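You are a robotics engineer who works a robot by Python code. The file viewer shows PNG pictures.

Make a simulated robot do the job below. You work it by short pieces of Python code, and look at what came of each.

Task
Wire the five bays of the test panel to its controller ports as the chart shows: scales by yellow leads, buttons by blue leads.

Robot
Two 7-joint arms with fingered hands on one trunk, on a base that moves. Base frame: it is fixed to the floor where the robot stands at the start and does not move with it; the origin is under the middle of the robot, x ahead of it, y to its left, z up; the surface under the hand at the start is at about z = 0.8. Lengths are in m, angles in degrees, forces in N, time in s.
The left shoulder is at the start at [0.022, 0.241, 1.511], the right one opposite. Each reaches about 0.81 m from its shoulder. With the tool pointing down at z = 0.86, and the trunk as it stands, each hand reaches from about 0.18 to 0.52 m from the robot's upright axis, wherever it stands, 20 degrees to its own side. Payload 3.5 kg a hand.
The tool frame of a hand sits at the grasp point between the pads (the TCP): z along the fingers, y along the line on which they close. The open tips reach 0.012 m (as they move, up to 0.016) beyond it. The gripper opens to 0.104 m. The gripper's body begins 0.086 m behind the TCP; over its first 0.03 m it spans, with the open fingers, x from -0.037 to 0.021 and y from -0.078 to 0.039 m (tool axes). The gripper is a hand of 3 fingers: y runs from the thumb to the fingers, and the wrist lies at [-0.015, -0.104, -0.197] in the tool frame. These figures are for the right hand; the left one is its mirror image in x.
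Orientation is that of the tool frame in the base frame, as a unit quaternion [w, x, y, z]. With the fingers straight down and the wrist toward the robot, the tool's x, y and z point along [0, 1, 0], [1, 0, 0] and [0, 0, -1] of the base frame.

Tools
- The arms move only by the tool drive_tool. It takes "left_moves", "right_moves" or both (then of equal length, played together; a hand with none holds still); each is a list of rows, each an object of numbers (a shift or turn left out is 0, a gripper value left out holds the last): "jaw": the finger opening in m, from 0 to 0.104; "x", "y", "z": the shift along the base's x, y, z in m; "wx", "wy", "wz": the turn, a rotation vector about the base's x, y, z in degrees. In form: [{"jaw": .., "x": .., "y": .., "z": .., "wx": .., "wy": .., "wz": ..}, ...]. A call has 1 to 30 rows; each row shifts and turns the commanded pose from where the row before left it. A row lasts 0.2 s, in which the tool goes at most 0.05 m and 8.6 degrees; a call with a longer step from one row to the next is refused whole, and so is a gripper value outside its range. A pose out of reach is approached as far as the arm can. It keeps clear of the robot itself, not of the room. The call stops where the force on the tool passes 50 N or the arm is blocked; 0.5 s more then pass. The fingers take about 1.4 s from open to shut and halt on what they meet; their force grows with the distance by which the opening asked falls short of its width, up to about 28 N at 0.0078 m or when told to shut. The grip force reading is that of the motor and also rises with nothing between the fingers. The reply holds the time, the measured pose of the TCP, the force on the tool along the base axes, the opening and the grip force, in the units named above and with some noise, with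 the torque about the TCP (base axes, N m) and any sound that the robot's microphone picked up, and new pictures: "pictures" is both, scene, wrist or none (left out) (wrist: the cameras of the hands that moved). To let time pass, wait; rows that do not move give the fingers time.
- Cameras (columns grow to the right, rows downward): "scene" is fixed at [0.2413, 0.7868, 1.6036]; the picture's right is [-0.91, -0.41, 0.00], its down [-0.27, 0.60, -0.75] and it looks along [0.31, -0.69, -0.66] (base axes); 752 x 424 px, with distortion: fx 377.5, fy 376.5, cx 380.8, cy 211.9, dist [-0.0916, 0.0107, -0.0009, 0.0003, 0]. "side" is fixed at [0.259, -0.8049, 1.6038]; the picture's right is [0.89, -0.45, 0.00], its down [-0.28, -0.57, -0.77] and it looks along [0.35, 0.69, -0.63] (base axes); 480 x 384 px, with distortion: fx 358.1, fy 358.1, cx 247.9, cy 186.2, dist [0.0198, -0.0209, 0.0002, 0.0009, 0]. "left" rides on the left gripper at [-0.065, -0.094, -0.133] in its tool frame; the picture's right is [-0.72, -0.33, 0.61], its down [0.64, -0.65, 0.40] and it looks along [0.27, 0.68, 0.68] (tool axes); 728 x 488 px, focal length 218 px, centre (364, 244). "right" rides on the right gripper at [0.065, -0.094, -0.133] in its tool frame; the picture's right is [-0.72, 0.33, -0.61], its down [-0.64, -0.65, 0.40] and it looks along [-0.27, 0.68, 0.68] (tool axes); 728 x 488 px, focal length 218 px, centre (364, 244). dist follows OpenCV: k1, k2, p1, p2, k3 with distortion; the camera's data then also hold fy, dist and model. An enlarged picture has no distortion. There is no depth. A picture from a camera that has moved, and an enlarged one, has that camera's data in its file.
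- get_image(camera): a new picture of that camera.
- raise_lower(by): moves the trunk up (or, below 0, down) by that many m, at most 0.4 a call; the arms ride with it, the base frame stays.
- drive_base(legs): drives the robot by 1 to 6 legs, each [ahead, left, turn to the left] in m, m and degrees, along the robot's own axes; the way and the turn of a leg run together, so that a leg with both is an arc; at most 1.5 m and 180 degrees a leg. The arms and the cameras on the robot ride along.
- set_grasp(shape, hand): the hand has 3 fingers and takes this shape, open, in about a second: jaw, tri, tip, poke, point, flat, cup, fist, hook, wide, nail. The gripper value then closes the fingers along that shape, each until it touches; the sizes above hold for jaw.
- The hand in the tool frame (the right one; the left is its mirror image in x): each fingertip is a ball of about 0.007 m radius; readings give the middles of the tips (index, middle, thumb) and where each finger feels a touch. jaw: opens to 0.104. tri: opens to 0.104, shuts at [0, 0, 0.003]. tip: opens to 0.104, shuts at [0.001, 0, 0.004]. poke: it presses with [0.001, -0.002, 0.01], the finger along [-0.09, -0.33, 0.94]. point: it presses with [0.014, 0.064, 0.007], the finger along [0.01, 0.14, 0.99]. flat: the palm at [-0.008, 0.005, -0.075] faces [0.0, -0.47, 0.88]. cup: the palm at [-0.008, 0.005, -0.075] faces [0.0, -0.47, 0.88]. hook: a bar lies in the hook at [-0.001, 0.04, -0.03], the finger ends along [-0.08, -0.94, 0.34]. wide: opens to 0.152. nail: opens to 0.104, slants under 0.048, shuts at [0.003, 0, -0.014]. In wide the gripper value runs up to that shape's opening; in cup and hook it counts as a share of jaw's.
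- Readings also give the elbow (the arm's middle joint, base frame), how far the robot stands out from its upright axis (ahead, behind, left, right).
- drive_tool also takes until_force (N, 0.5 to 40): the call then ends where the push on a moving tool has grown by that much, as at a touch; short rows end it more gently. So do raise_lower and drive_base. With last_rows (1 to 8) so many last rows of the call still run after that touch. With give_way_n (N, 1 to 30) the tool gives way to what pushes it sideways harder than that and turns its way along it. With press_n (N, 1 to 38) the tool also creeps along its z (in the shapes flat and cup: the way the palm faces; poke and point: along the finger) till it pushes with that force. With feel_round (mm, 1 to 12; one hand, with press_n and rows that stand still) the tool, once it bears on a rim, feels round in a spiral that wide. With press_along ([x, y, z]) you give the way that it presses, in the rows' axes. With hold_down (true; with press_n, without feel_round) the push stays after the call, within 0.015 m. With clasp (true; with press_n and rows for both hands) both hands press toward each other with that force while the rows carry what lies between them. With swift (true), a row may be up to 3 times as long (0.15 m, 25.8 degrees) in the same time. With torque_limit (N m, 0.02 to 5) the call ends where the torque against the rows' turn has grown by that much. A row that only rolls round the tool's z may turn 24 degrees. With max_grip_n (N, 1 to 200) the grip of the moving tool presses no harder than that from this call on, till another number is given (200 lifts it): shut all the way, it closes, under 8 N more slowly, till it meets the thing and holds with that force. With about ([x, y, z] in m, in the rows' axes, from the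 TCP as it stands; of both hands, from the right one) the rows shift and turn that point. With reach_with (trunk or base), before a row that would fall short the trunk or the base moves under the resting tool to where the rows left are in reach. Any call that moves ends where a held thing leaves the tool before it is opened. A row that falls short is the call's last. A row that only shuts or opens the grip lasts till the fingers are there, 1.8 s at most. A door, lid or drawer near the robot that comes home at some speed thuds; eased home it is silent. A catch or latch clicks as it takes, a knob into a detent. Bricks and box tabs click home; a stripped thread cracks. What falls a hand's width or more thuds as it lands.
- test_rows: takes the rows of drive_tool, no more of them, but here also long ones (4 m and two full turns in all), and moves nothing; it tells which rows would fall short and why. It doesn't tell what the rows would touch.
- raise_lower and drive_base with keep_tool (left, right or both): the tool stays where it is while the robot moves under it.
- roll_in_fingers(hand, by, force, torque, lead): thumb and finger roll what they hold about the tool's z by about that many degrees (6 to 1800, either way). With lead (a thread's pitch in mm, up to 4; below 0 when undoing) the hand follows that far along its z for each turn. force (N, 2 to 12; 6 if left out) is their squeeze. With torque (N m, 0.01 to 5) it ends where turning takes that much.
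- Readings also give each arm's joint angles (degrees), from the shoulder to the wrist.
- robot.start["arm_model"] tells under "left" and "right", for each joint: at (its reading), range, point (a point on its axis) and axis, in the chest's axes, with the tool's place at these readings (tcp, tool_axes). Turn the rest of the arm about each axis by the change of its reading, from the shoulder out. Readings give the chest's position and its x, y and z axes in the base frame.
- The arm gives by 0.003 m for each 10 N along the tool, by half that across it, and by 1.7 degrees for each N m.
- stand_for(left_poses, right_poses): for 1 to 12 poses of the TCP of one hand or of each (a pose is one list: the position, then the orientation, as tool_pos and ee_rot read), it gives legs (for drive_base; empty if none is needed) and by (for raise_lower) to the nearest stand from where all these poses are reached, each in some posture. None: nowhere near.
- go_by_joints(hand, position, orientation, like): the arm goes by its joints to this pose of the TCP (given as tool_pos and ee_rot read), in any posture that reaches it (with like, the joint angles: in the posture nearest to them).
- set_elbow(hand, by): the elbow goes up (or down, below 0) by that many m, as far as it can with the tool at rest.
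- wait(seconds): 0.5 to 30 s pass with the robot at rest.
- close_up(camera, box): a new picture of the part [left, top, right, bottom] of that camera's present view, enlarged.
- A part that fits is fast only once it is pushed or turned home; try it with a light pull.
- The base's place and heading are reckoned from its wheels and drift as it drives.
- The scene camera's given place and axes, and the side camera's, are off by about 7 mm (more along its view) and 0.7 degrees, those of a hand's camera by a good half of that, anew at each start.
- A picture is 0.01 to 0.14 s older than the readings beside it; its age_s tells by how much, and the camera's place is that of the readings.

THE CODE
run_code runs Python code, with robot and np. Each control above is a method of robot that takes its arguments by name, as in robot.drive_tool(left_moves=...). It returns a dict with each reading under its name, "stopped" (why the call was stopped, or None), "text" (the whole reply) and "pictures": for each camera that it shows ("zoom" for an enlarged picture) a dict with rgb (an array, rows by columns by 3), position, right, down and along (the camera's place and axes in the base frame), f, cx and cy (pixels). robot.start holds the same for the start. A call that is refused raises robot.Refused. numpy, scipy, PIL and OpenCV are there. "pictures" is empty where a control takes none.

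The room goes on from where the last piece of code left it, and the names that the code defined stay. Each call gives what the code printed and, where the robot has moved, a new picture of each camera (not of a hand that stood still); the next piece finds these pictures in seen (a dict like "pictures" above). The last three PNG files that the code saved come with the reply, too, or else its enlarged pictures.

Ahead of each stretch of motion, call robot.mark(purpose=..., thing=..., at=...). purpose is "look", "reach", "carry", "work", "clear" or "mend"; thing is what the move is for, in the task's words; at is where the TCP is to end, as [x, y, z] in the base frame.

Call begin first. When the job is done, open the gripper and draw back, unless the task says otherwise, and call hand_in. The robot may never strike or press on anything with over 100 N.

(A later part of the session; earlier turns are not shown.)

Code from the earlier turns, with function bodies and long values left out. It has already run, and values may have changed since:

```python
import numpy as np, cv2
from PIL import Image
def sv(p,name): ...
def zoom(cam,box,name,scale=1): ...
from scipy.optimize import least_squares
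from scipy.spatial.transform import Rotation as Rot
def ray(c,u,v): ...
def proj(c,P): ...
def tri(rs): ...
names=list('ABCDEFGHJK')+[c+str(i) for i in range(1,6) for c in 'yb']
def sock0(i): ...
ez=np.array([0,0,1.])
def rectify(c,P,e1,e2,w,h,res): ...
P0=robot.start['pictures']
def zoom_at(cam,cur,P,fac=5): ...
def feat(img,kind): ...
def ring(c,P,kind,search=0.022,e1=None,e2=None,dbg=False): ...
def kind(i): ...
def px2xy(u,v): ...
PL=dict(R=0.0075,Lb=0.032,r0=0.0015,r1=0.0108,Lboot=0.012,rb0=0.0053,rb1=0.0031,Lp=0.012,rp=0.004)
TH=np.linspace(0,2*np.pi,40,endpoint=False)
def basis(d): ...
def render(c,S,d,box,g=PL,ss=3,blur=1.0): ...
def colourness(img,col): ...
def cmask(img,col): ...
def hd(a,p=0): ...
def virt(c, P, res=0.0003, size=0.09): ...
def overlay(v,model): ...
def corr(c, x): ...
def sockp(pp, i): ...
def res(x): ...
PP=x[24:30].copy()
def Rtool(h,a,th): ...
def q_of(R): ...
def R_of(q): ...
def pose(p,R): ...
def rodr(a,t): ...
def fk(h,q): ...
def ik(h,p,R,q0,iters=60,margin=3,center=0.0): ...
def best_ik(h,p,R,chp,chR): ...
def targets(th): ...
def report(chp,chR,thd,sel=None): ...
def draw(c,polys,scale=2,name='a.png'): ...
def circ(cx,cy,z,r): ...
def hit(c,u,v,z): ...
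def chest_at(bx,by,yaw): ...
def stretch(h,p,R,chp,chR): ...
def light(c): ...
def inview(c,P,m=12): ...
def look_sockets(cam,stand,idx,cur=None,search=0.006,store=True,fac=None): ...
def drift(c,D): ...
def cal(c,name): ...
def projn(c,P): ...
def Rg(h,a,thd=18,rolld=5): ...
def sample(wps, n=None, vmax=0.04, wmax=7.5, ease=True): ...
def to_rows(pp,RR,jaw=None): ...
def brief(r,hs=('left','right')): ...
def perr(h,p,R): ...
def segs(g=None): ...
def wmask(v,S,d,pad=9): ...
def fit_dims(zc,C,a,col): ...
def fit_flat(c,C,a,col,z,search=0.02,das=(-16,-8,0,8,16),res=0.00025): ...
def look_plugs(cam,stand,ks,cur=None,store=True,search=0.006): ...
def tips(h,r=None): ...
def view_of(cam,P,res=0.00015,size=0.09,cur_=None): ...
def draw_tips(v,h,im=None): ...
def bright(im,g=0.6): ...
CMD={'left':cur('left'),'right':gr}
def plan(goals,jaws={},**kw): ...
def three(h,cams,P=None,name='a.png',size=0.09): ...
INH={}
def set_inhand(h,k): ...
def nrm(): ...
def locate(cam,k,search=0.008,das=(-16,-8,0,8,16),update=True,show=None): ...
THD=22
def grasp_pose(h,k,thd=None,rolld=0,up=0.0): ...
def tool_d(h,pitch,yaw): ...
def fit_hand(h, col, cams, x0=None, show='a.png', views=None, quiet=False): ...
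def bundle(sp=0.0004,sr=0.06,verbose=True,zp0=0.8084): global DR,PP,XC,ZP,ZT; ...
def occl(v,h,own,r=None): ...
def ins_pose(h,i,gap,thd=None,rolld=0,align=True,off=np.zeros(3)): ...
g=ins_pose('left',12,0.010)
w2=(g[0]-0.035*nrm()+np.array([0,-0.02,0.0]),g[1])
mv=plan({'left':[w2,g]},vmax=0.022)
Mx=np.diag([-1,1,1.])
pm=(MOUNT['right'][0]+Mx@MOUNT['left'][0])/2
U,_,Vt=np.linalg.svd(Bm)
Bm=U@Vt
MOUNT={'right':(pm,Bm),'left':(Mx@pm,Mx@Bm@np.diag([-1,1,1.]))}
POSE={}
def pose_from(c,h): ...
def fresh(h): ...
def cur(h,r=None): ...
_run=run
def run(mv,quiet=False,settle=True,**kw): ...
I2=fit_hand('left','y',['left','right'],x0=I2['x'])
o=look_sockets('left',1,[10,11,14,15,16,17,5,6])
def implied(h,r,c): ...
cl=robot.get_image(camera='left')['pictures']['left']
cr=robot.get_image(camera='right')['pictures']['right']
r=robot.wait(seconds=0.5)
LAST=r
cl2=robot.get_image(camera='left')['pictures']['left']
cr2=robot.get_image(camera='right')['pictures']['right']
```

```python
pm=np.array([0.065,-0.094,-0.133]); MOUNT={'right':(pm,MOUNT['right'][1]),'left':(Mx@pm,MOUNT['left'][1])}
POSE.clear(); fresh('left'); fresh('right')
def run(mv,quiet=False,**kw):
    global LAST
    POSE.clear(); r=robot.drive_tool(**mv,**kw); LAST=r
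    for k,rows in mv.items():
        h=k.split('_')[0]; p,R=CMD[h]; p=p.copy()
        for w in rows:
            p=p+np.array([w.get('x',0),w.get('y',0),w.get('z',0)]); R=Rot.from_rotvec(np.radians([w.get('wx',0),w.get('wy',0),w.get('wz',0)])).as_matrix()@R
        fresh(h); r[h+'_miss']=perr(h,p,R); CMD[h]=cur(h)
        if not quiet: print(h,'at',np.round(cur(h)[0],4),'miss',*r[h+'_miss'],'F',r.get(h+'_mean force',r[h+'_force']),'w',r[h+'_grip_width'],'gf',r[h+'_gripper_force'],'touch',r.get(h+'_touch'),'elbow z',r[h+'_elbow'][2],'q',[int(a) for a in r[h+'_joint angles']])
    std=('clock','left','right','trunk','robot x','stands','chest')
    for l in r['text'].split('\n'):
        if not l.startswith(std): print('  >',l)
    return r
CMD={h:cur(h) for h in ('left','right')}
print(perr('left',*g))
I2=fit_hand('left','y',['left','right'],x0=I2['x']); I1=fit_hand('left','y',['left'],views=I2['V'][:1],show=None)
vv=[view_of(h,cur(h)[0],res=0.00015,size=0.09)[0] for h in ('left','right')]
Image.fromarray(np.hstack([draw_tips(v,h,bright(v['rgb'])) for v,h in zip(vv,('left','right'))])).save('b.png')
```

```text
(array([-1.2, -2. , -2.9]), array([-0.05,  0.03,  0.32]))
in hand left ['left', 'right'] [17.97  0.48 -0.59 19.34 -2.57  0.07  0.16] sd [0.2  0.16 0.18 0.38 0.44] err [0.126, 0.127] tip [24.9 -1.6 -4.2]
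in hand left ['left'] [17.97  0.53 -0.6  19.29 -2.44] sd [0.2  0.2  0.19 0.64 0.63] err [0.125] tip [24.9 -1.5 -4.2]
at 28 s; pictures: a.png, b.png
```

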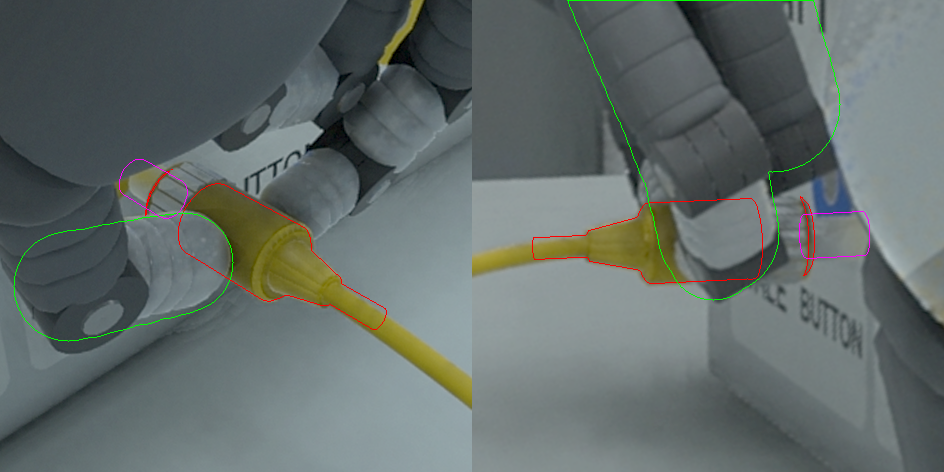

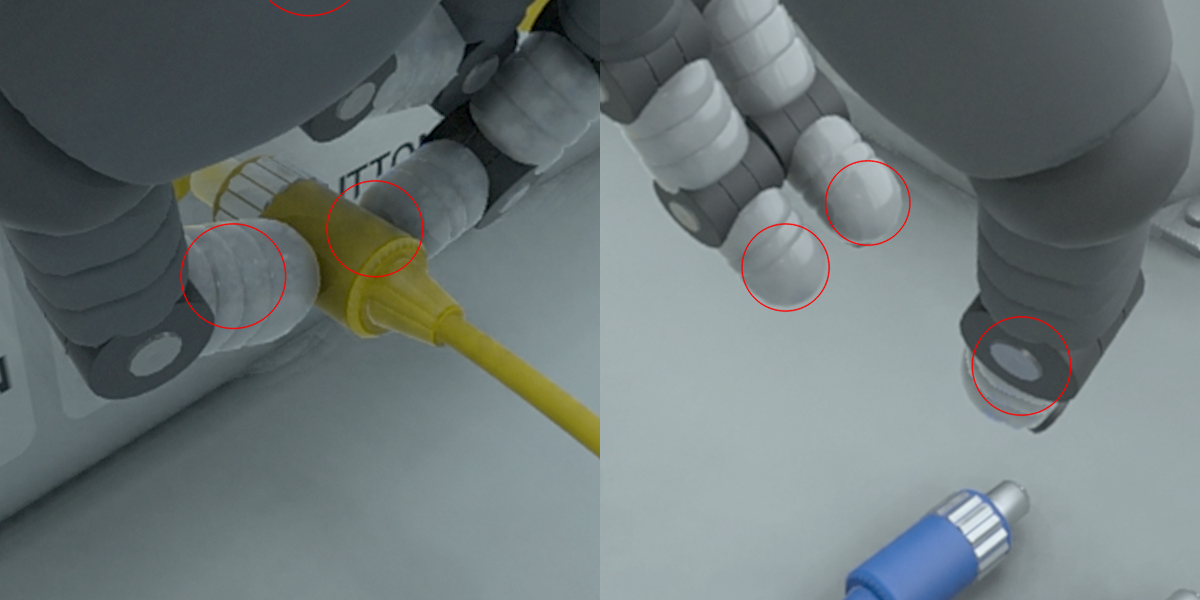

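```python
def tips(h,r=None):
    p,R=cur(h,r); return p+np.array((r or LAST)[h+'_fingertips'])@R.T
FILLED=set()
def socket_fix(h,i,cand=None,quiet=False):
    c=robot.get_image(camera=h)['pictures'][h]; cc=cal(c,h); e=np.array([np.sin(PP[3]),-np.cos(PP[3]),0]); obs=[]
    cand=[k for k in (cand or range(20)) if k!=i and inview(cc,sockp(PP,k),15)]
    for k in cand:
        P=sockp(PP,k); dist=np.linalg.norm(P-cc['position'])
        if dist>0.42: continue
        u,v=proj(cc,P)[0]
        if HANDM[h][int(v),int(u)]: continue
        z=zoom_at(h,cc,P,float(np.clip(dist*14,2,6))); zc=cal(z,h); d=ring(zc,P,kind(k),search=0.005,e1=e)
        if d and d['score']>0.86 and d['rms']<0.00016 and abs(d['R']-(0.0125 if k<10 else 0.0141))<0.0005: obs.append((k,d['Q']))
    def res(x):
        c2=corr(cc,x*np.array([1e-3]*3+[np.pi/180]*3)); r=[]
        for k,Q in obs:
            P=sockp(PP,k); r+=list((proj(c2,P)[0]-proj(cc,Q)[0])/cc['f']*((P-cc['position'])@cc['along'])/0.00012)
        return np.r_[r,x[:3]/0.7,x[3:]/0.08]
    s=least_squares(res,np.zeros(6)); c2=corr(cc,s.x*np.array([1e-3]*3+[np.pi/180]*3))
    B=lambda c:np.stack([c['right'],c['down'],c['along']],1)
    P=sockp(PP,i); off=cc['position']+B(cc)@(B(c2).T@(P-c2['position']))-P
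    if not quiet: print('rings',[(names[k],np.round((Q-sockp(PP,k))*1000,1).tolist()) for k,Q in obs],'-> socket offset',np.round(off*1000,2),'rms',round(float(np.sqrt(np.mean(s.fun**2))),2))
    return off
HANDM={}
m=np.zeros((488,728),np.uint8); cv2.fillPoly(m,[np.array([[0,232],[105,238],[290,188],[365,245],[395,330],[330,365],[260,320],[230,390],[165,415],[140,487],[0,487]])],1)
HANDM['left']=m>0; HANDM['right']=m[:,::-1]>0
INH['left']=I2
off=socket_fix('left',12)
def tip_err(h,i,off):
    p,R=cur(h); I=INH[h]; tip=p+R@(I['S']+PL['Lp']*I['d']); n=nrm(); l=np.cross(ez,n); e=tip-sockp(PP,i)-off; d=R@I['d']
    return dict(gap=round(-1000*e@n,1),left=round(1000*e@l,1),up=round(1000*e[2],1),yaw=round(np.degrees(d@l),1),pitch=round(np.degrees(d[2]),1))
print(tip_err('left',12,off))
g=ins_pose('left',12,0.003,off=off)
robot.mark(purpose='work',thing='push the yellow plug into bay 2 scale',at=ins_pose('left',12,-0.011,off=off)[0].tolist())
r=run(plan({'left':[g]},vmax=0.004,ease=False),max_grip_n=15); print(tip_err('left',12,off))
I2=fit_hand('left','y',['left','right'],x0=I2['x'])
```

```text
rings [('F', [0.1, -1.7, 1.2]), ('G', [0.2, -2.1, 1.3]), ('H', [0.2, -2.4, 1.5]), ('b1', [0.1, -1.0, 0.3]), ('b4', [0.2, -2.6, 1.0])] -> socket offset [-0.47 -0.85  0.8 ] rms 0.57
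{'gap': np.float64(9.6), 'left': np.float64(-1.4), 'up': np.float64(-2.8), 'yaw': np.float64(-1.3), 'pitch': np.float64(0.2)}
left at [0.7955 0.1457 0.8508] miss [1.4 1.1 1.4] [ 0.52  0.09 -0.16] F [0.2, 0.4, -0.6] w 0.0098 gf 6.3 touch [[-0.0028, 0.0067, -0.0141], None, [-0.003, -0.0079, -0.0145]] elbow z 1.0601 q [60, 24, -49, 58, 82, -63, -85]
{'gap': np.float64(1.5), 'left': np.float64(0.8), 'up': np.float64(1.4), 'yaw': np.float64(-0.2), 'pitch': np.float64(-0.0)}
in hand left ['left', 'right'] [17.5   0.13 -0.42 19.07 -3.93 -0.24  0.31] sd [0.18 0.19 0.17 0.4  0.47] err [0.214, 0.12] tip [24.5 -2.6 -4.6]
at 29 s; pictures: scene, left, side, a.png
```

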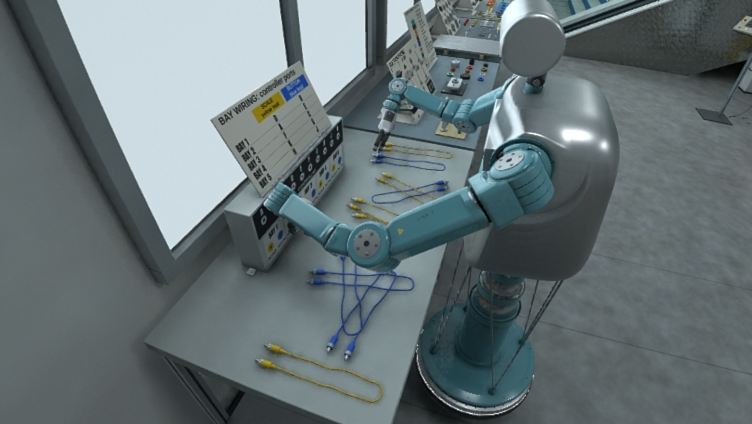

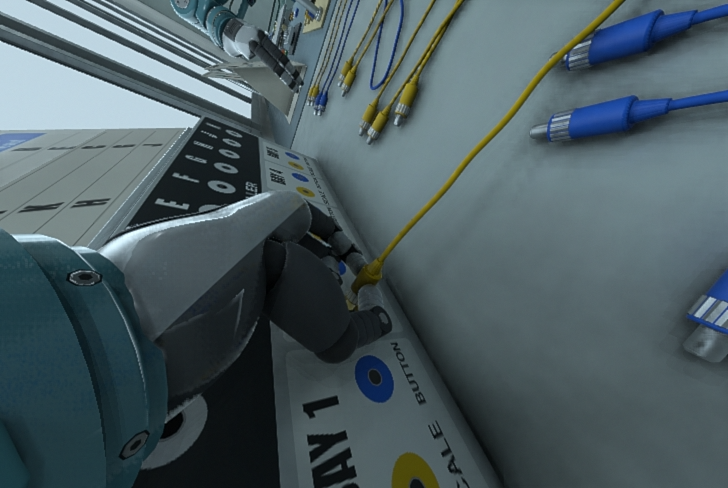

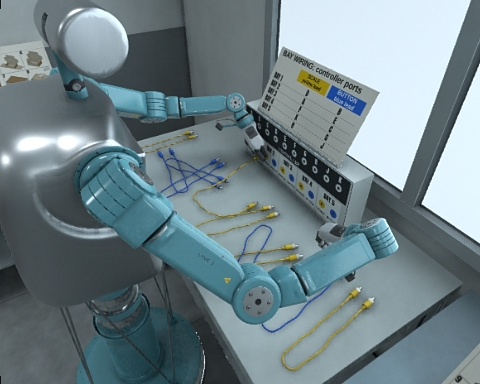

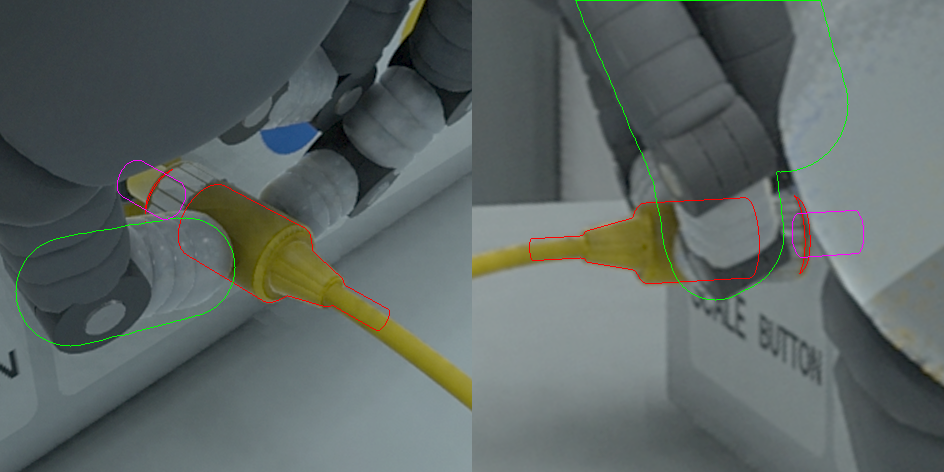

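```python
print(LAST['left_tool_pos'],g[0])
off=socket_fix('left',12); print(tip_err('left',12,off))
v,_=view_of('left',sockp(PP,12),res=0.00006,size=0.045); im=bright(v['rgb'],0.5).copy()
n=nrm(); l=np.cross(ez,n); ci=np.outer(np.cos(TH),l)+np.outer(np.sin(TH),ez)
for rad in (0.0045,0.0141): cv2.polylines(im,[np.round(proj(v,sockp(PP,12)+off+rad*ci)).astype(np.int32)],True,(0,255,0),1)
p,R=cur('left'); I=INH['left']
for s_,rad in ((0,0.0065),(0.0095,0.004),(0.011,0.0028)): cv2.polylines(im,[np.round(proj(v,p+R@(I['S']+s_*I['d'])+rad*ci)).astype(np.int32)],True,(255,0,255),1)
Image.fromarray(np.hstack([im,bright(v['rgb'],0.5)])).save('a.png')
```

```text
[0.7953, 0.1457, 0.8508] [0.79410765 0.14453686 0.84935358]
rings [('F', [-0.1, 1.1, 0.2]), ('G', [-0.1, 1.5, 0.1]), ('H', [-0.2, 2.1, -0.0]), ('b1', [0.0, -0.0, 0.6]), ('y4', [-0.1, 1.2, 0.6]), ('b4', [-0.1, 1.8, 0.6])] -> socket offset [ 0.46 -0.13  0.23] rms 0.43
{'gap': np.float64(2.5), 'left': np.float64(0.2), 'up': np.float64(2.0), 'yaw': np.float64(-0.2), 'pitch': np.float64(-0.0)}
at 29 s; pictures: a.png
```

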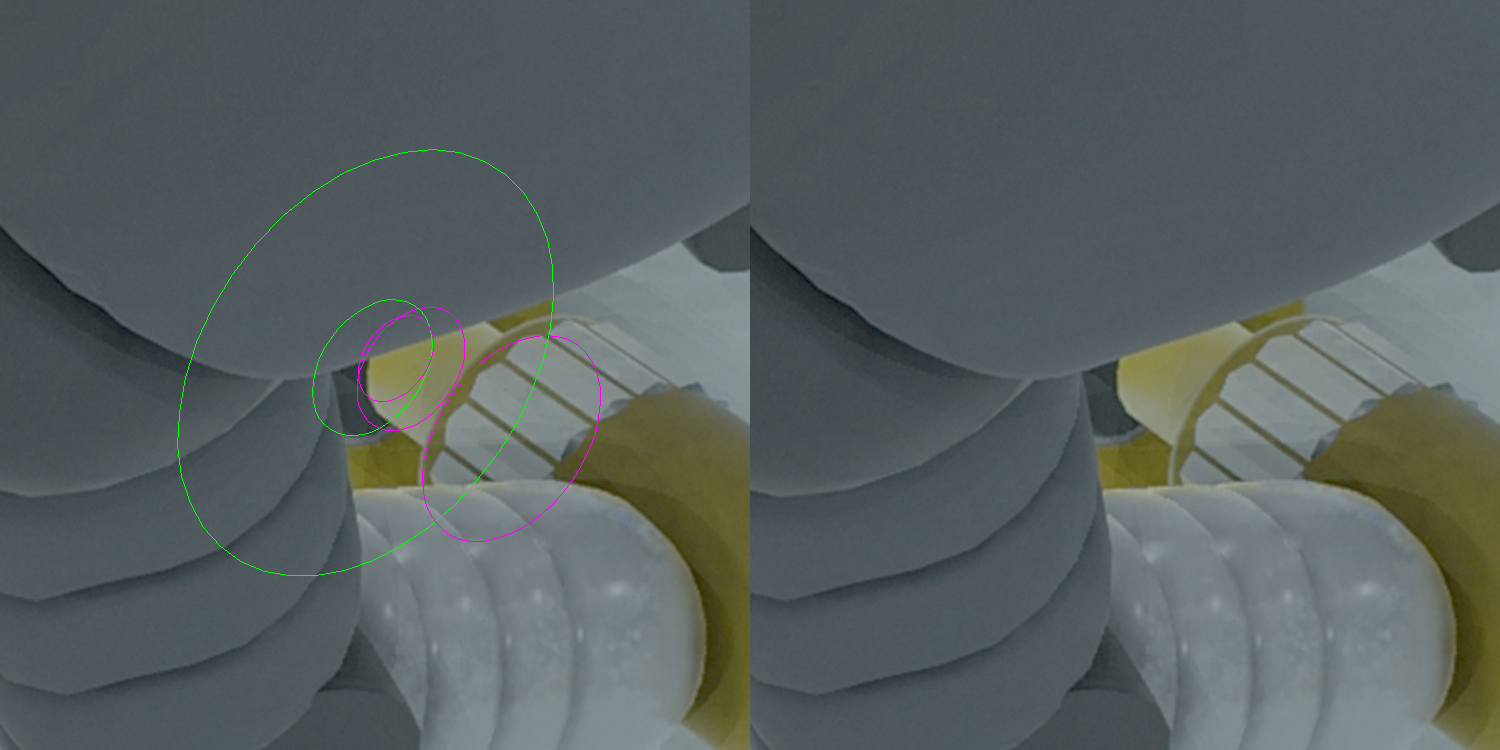

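```python
def vrow(v,**k): return dict(x=float(v[0]),y=float(v[1]),z=float(v[2]),**k)
n=nrm()
rows=[vrow(np.array([0,0,-0.0018])+0.0005*n)]+[vrow(0.0015*n)]*10
r=run({'left_moves':rows},until_force=7,max_grip_n=22); print(tip_err('left',12,off), r['left_force'], r['left_fingertips'])
vs=three('left',['left','right','side'],P=sockp(PP,12)-0.015*n,size=0.08)
```

```text
left at [0.8067 0.149  0.8476] miss [-4.3  2.  -1.4] [ 0.13 -0.06  0.05] F [-2.5, 0.8, -0.2] w 0.0089 gf 22.3 touch [[-0.0037, 0.0066, -0.0134], None, [-0.0026, -0.0073, -0.0135]] elbow z 1.0673 q [62, 21, -49, 52, 83, -64, -88]
  > stopped in row 11 (left hand): the force on the tool changed by as much as was asked; the commanded pose now lies on the row's line, as far along as the tool got
{'gap': np.float64(-8.9), 'left': np.float64(2.5), 'up': np.float64(-1.2), 'yaw': np.float64(-0.1), 'pitch': np.float64(0.0)} [-2.5, 0.8, -0.2] [[-0.0043, 0.0106, -0.0141], [0.0082, -0.0035, -0.0586], [-0.0042, -0.0122, -0.0153]]
at 32 s; pictures: scene, left, side, a.png
```

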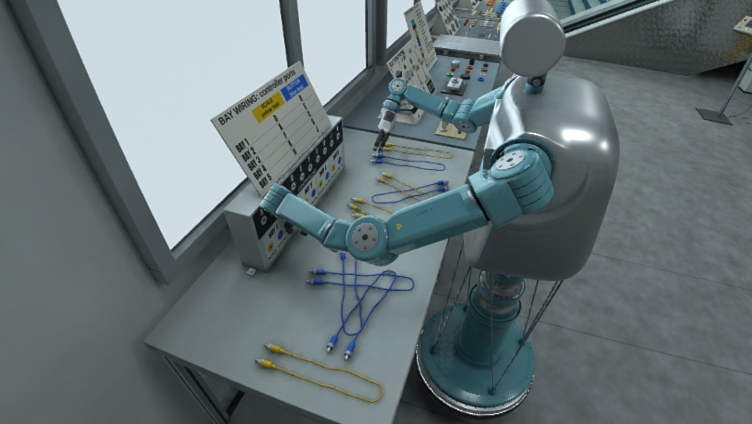

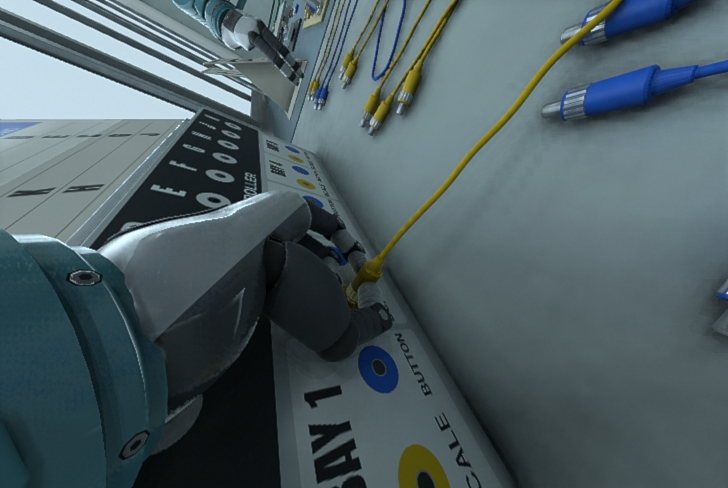

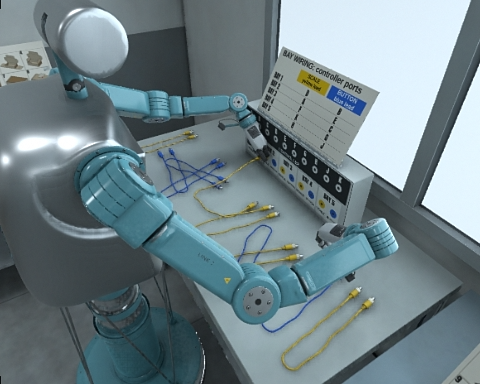

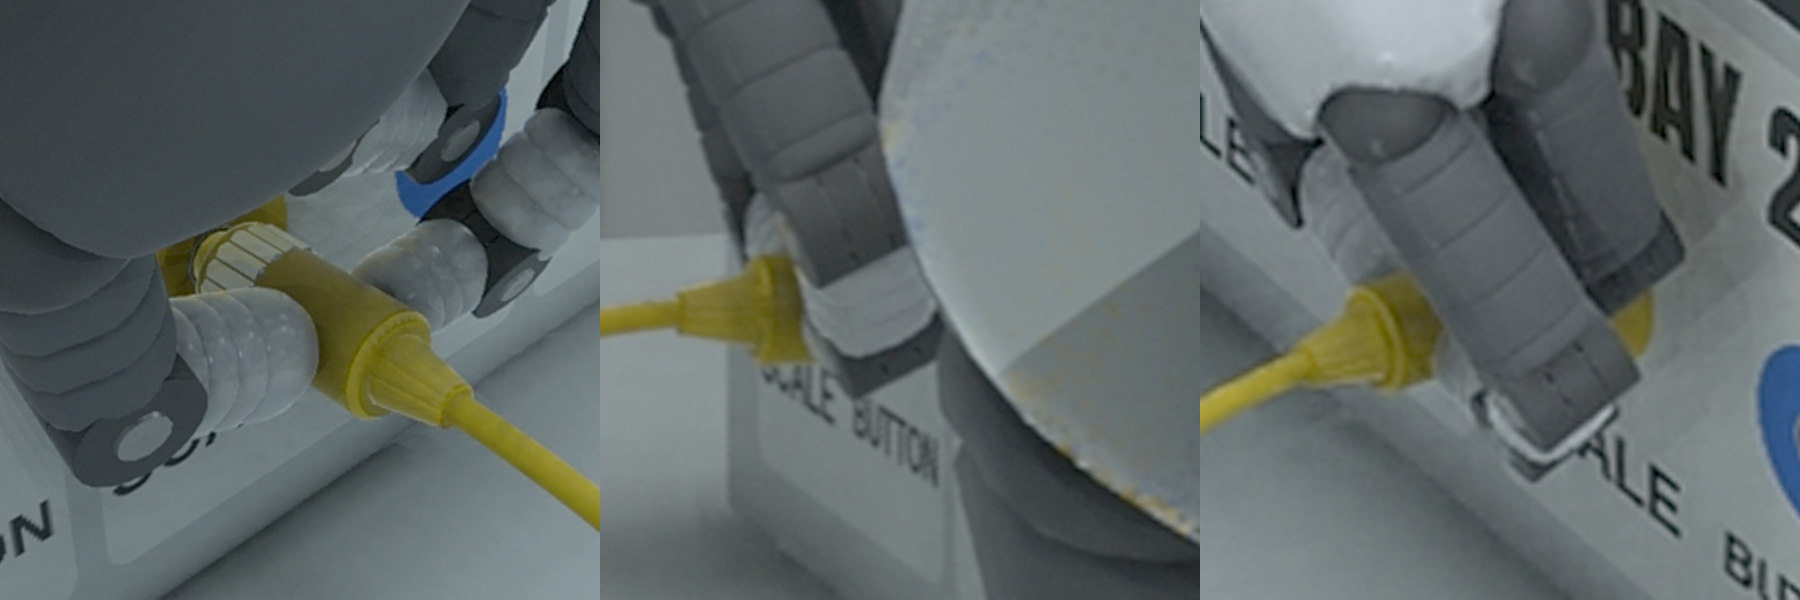

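```python
off=socket_fix('left',12); I3=fit_hand('left','y',['left'],x0=INH['left']['x'],show=None); INH['left']=I3; print(tip_err('left',12,off))
r=run({'left_moves':[{}]*5},press_n=13,press_along=nrm().tolist()); print(r['left_force'],r['left_ft_torque'],r['left_fingertips'])
off=socket_fix('left',12); I4=fit_hand('left','y',['left'],x0=INH['left']['x'],show=None); INH['left']=I4; print(tip_err('left',12,off))
Image.fromarray(np.hstack([I3['ims'][0],I4['ims'][0]])).save('b.png')
vs=three('left',['left','right','side'],P=sockp(PP,12)-0.015*n,size=0.08)
```

```text
rings [('F', [-0.3, 3.3, -0.4]), ('G', [-0.3, 3.9, -0.5]), ('H', [-0.4, 4.6, -0.7]), ('b1', [-0.1, 1.5, 1.0]), ('y4', [-0.3, 4.0, 0.5]), ('b4', [-0.4, 4.8, 0.4])] -> socket offset [ 0.93  1.17 -0.01] rms 0.61
in hand left ['left'] [ 16.64   0.64  -0.19   7.91 -14.58] sd [0.18 0.23 0.22 0.99 0.98] err [0.26] tip [ 24.3  -6.7 -10.4]
{'gap': np.float64(-5.9), 'left': np.float64(6.5), 'up': np.float64(4.8), 'yaw': np.float64(11.8), 'pitch': np.float64(11.1)}
left at [0.8082 0.1467 0.8485] miss [ 1.6 -2.3  0.9] [-0.05  0.23 -0.21] F [-8.81, 0.43, -0.45] w 0.0086 gf 22.2 touch [[-0.0041, 0.0069, -0.0122], None, [-0.0042, -0.0069, -0.0135]] elbow z 1.0675 q [63, 20, -49, 50, 83, -64, -89]
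[-11.2, 0.2, -0.8] [-0.01, -0.09, 0.0] [[-0.0043, 0.0106, -0.0141], [0.0082, -0.0035, -0.0586], [-0.0054, -0.012, -0.0166]]
rings [('F', [-0.0, 0.3, 0.6]), ('G', [-0.0, 0.4, 0.4]), ('H', [-0.1, 0.6, 0.3]), ('b1', [0.0, -0.1, 1.4]), ('y4', [-0.0, 0.4, 0.7]), ('b4', [-0.0, 0.5, 0.5])] -> socket offset [ 0.48 -0.24  0.8 ] rms 0.58
in hand left ['left'] [ 15.54   0.38  -0.02   9.96 -14.31] sd [0.17 0.21 0.2  1.04 1.01] err [0.242] tip [23.1 -6.5 -9.8]
{'gap': np.float64(-7.0), 'left': np.float64(5.2), 'up': np.float64(3.9), 'yaw': np.float64(11.3), 'pitch': np.float64(9.0)}
at 33 s; pictures: scene, side, b.png, a.png
```

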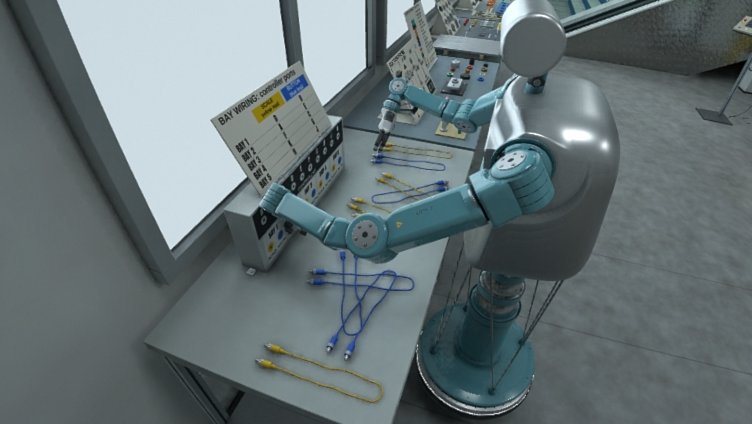

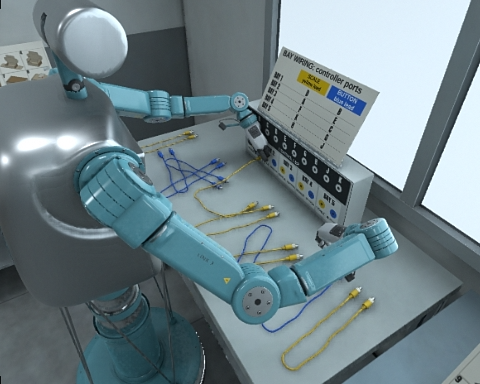

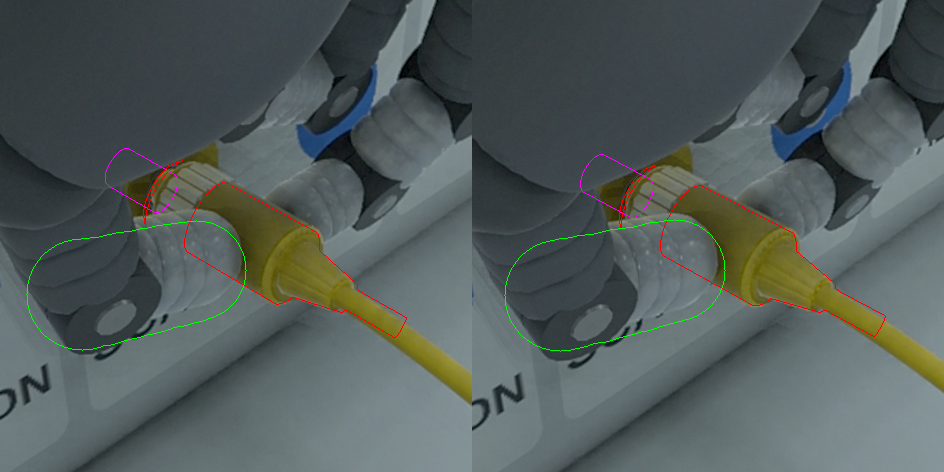

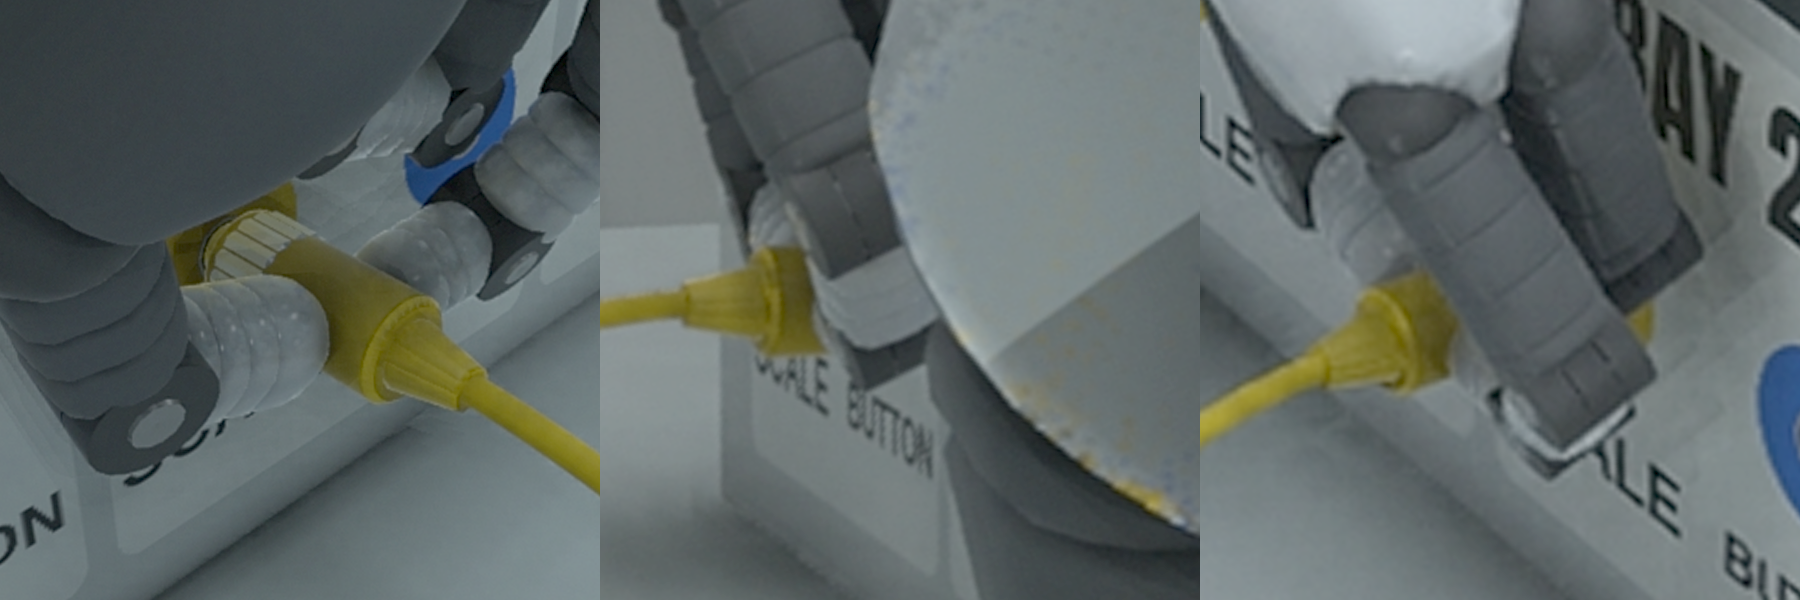

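```python
r=run({'left_moves':[{}]*6},press_n=20,press_along=nrm().tolist(),max_grip_n=28); print(r['left_force'],r['left_ft_torque'],r['left_fingertips'])
off=socket_fix('left',12)
def seat_view(h,i,off,name='a.png',cams=None):
    ims=[]
    for cam in cams or [h]:
        o=off if cam==h else np.zeros(3)
        v,_=view_of(cam,sockp(PP,i)-0.018*nrm(),res=0.00011,size=0.07); N=v['rgb'].shape[0]
        im=overlay(dict(rgb=bright(v['rgb'],0.5)),render(v,sockp(PP,i)+o,nrm(),(0,0,N,N),ss=1,blur=0.5)); ims.append(im)
    Image.fromarray(np.hstack(ims)).save(name)
seat_view('left',12,off,cams=['left','right','side'])
```

```text
left at [0.8116 0.1449 0.8457] miss [ 3.3 -1.8 -2.8] [-0.1   0.03 -0.38] F [-14.87, -2.47, -1.97] w 0.0085 gf 28.2 touch [[-0.0019, 0.006, -0.0116], None, [-0.0046, -0.0073, -0.014]] elbow z 1.0695 q [64, 19, -49, 46, 83, -64, -91]
  > heard: snap
[-19.8, -2.5, -2.6] [0.14, -0.43, -0.01] [[-0.0025, 0.0111, -0.0145], [0.0082, -0.0035, -0.0586], [-0.0056, -0.0119, -0.0162]]
rings [('F', [0.3, -3.6, -0.9]), ('G', [0.4, -4.2, -0.9]), ('H', [0.4, -4.6, -0.9]), ('J', [0.4, -5.1, -0.9]), ('b1', [0.1, -1.2, -1.9]), ('b3', [0.3, -3.4, -1.8]), ('y4', [0.3, -3.8, -1.8]), ('b4', [0.4, -4.2, -1.8])] -> socket offset [-1.03 -0.86 -0.87] rms 0.56
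at 35 s; pictures: scene, left, side, a.png
```

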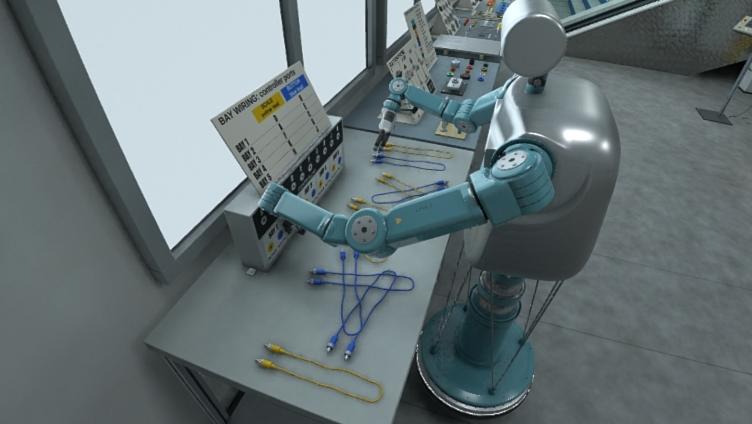

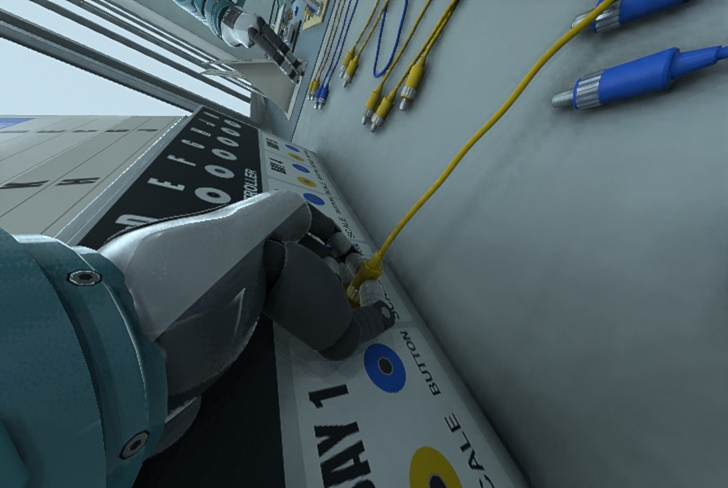

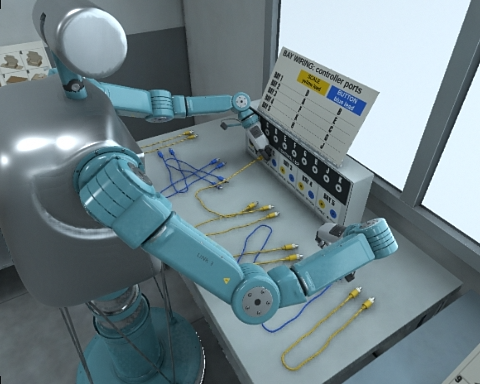

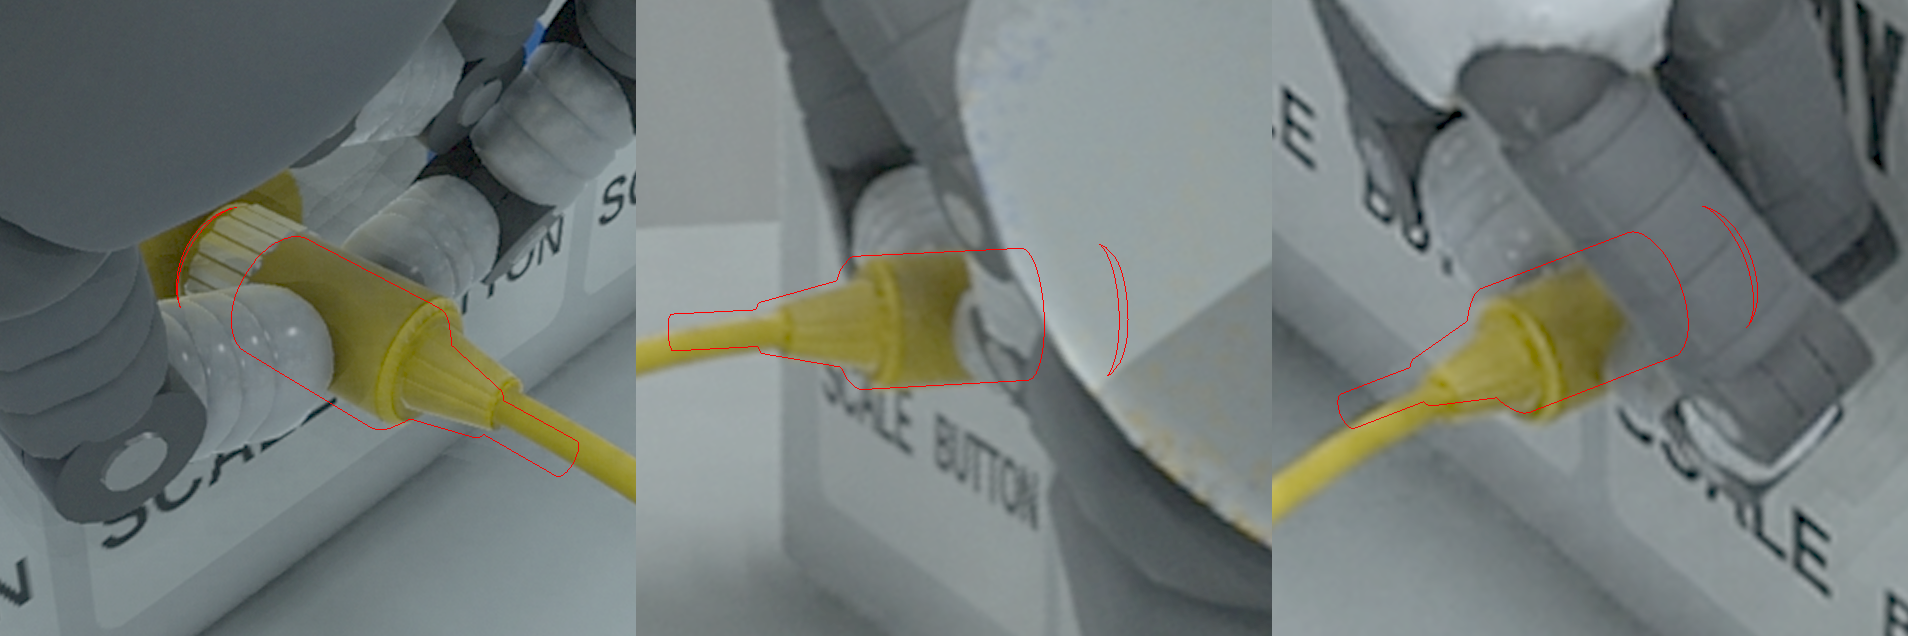

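```python
robot.mark(purpose='work',thing='light pull on the yellow plug in bay 2 scale',at=(cur('left')[0]-0.002*n).tolist())
p_before=cur('left')[0]
r=run({'left_moves':[vrow(-0.0008*n)]*5},until_force=4); print(r['left_force'],np.round((cur('left')[0]-p_before)*1000,1),r['left_fingertips'])
off=socket_fix('left',12); seat_view('left',12,off,cams=['left','right','side'])
```

```text
left at [0.8129 0.1463 0.8469] miss [5.3 1.8 1.2] [-0.22 -0.12  0.06] F [-2.7, -0.2, -1.1] w 0.0079 gf 28.0 touch [[-0.0018, 0.0066, -0.0129], None, [-0.0037, -0.0073, -0.0154]] elbow z 1.0674 q [63, 19, -48, 48, 83, -64, -90]
  > stopped in row 2 (left hand): the force on the tool changed by as much as was asked; the commanded pose now lies on the row's line, as far along as the tool got
[-2.7, -0.2, -1.1] [1.3 1.4 1.2] [[-0.0025, 0.0111, -0.0145], [0.0082, -0.0035, -0.0586], [-0.0045, -0.0124, -0.0163]]
rings [('F', [-0.2, 2.9, 0.1]), ('G', [-0.3, 3.5, 0.1]), ('H', [-0.4, 4.3, 0.2]), ('J', [-0.4, 5.1, 0.2]), ('b1', [-0.0, 0.6, 0.7]), ('b3', [-0.2, 2.8, 1.2]), ('y4', [-0.3, 3.6, 1.3]), ('b4', [-0.4, 4.4, 1.4])] -> socket offset [0.93 0.27 0.04] rms 0.39
at 36 s; pictures: scene, side, a.png
```

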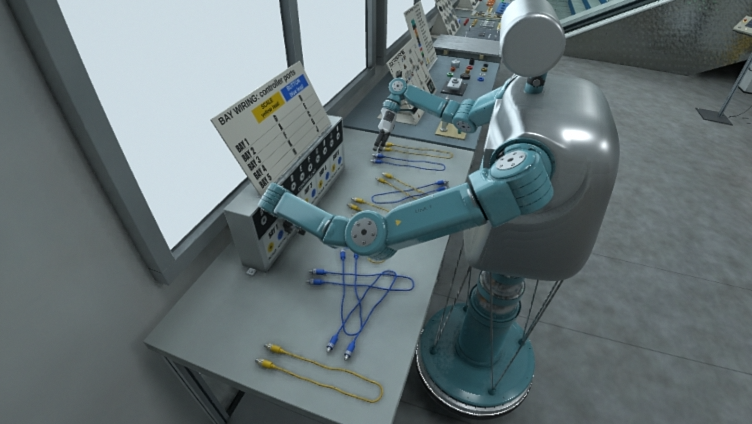

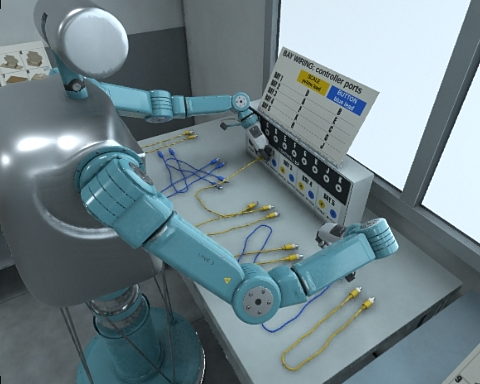

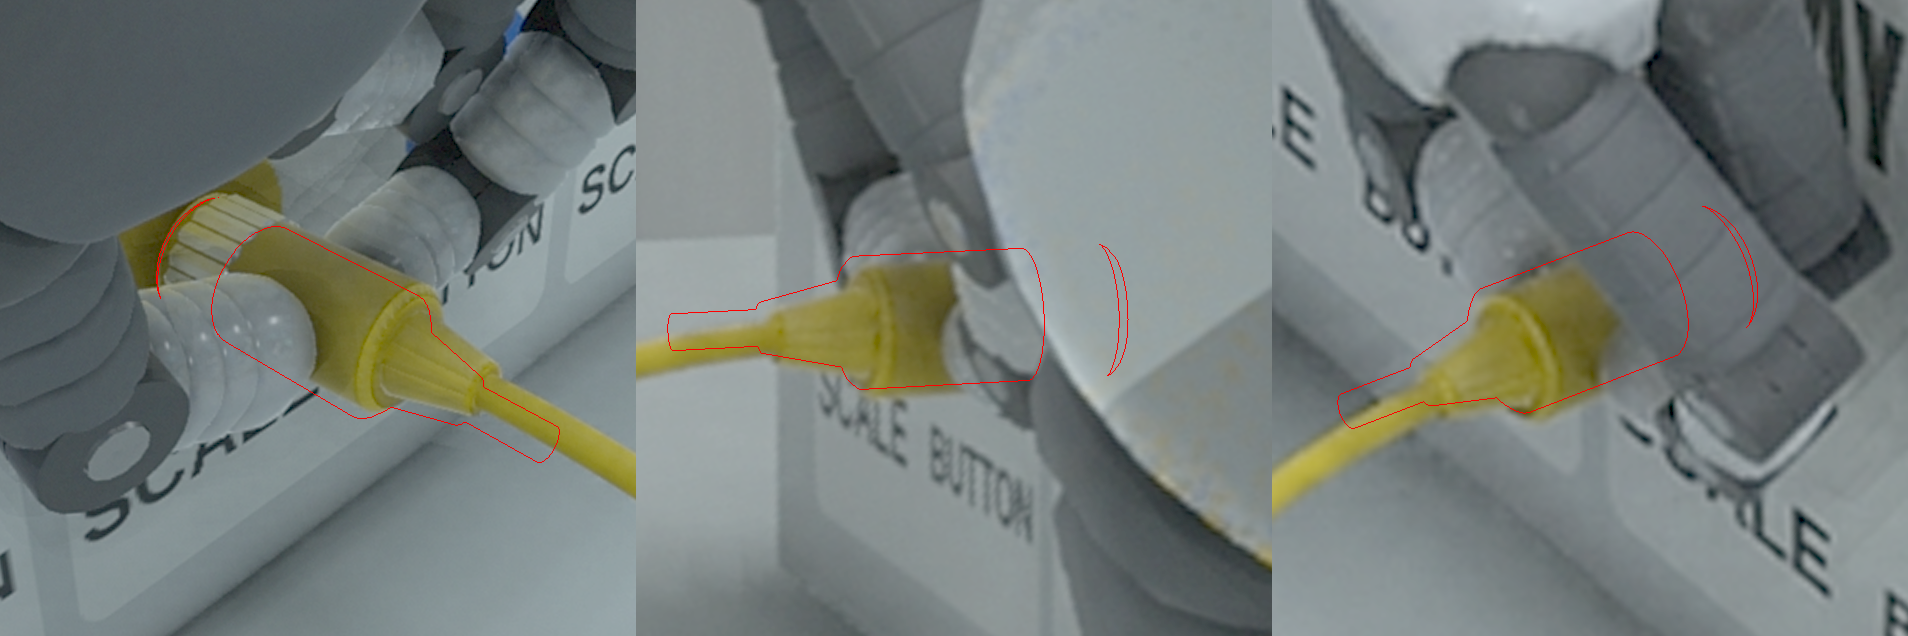

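```python
p_before=cur('left')[0]
r=run({'left_moves':[vrow(-0.001*n)]*3+[{}]*2}); print(r['left_force'],np.round((cur('left')[0]-p_before)*1000,1),r['left_fingertips'])
off=socket_fix('left',12); seat_view('left',12,off,cams=['left','right','side'])
```

```text
left at [0.81   0.1467 0.8479] miss [0.1 0.7 1. ] [0.01 0.17 0.43] F [2.96, -0.7, -2.9] w 0.0073 gf 28.3 touch [[-0.0025, 0.0072, -0.0125], None, [-0.0032, -0.0062, -0.0138]] elbow z 1.0684 q [63, 20, -48, 50, 83, -64, -89]
[2.9, -0.9, -3.1] [-2.9  0.4  1. ] [[-0.0026, 0.0113, -0.0128], [0.0082, -0.0035, -0.0586], [-0.0047, -0.0121, -0.0161]]
rings [('F', [0.1, -1.5, -0.0]), ('G', [0.2, -1.9, -0.0]), ('H', [0.2, -2.1, -0.1]), ('b1', [0.0, -0.4, -0.6]), ('b3', [0.2, -1.9, -0.6]), ('y4', [0.2, -2.1, -0.6]), ('b4', [0.2, -2.3, -0.6])] -> socket offset [-0.6  -0.27 -0.08] rms 0.3
at 37 s; pictures: scene, side, a.png
```

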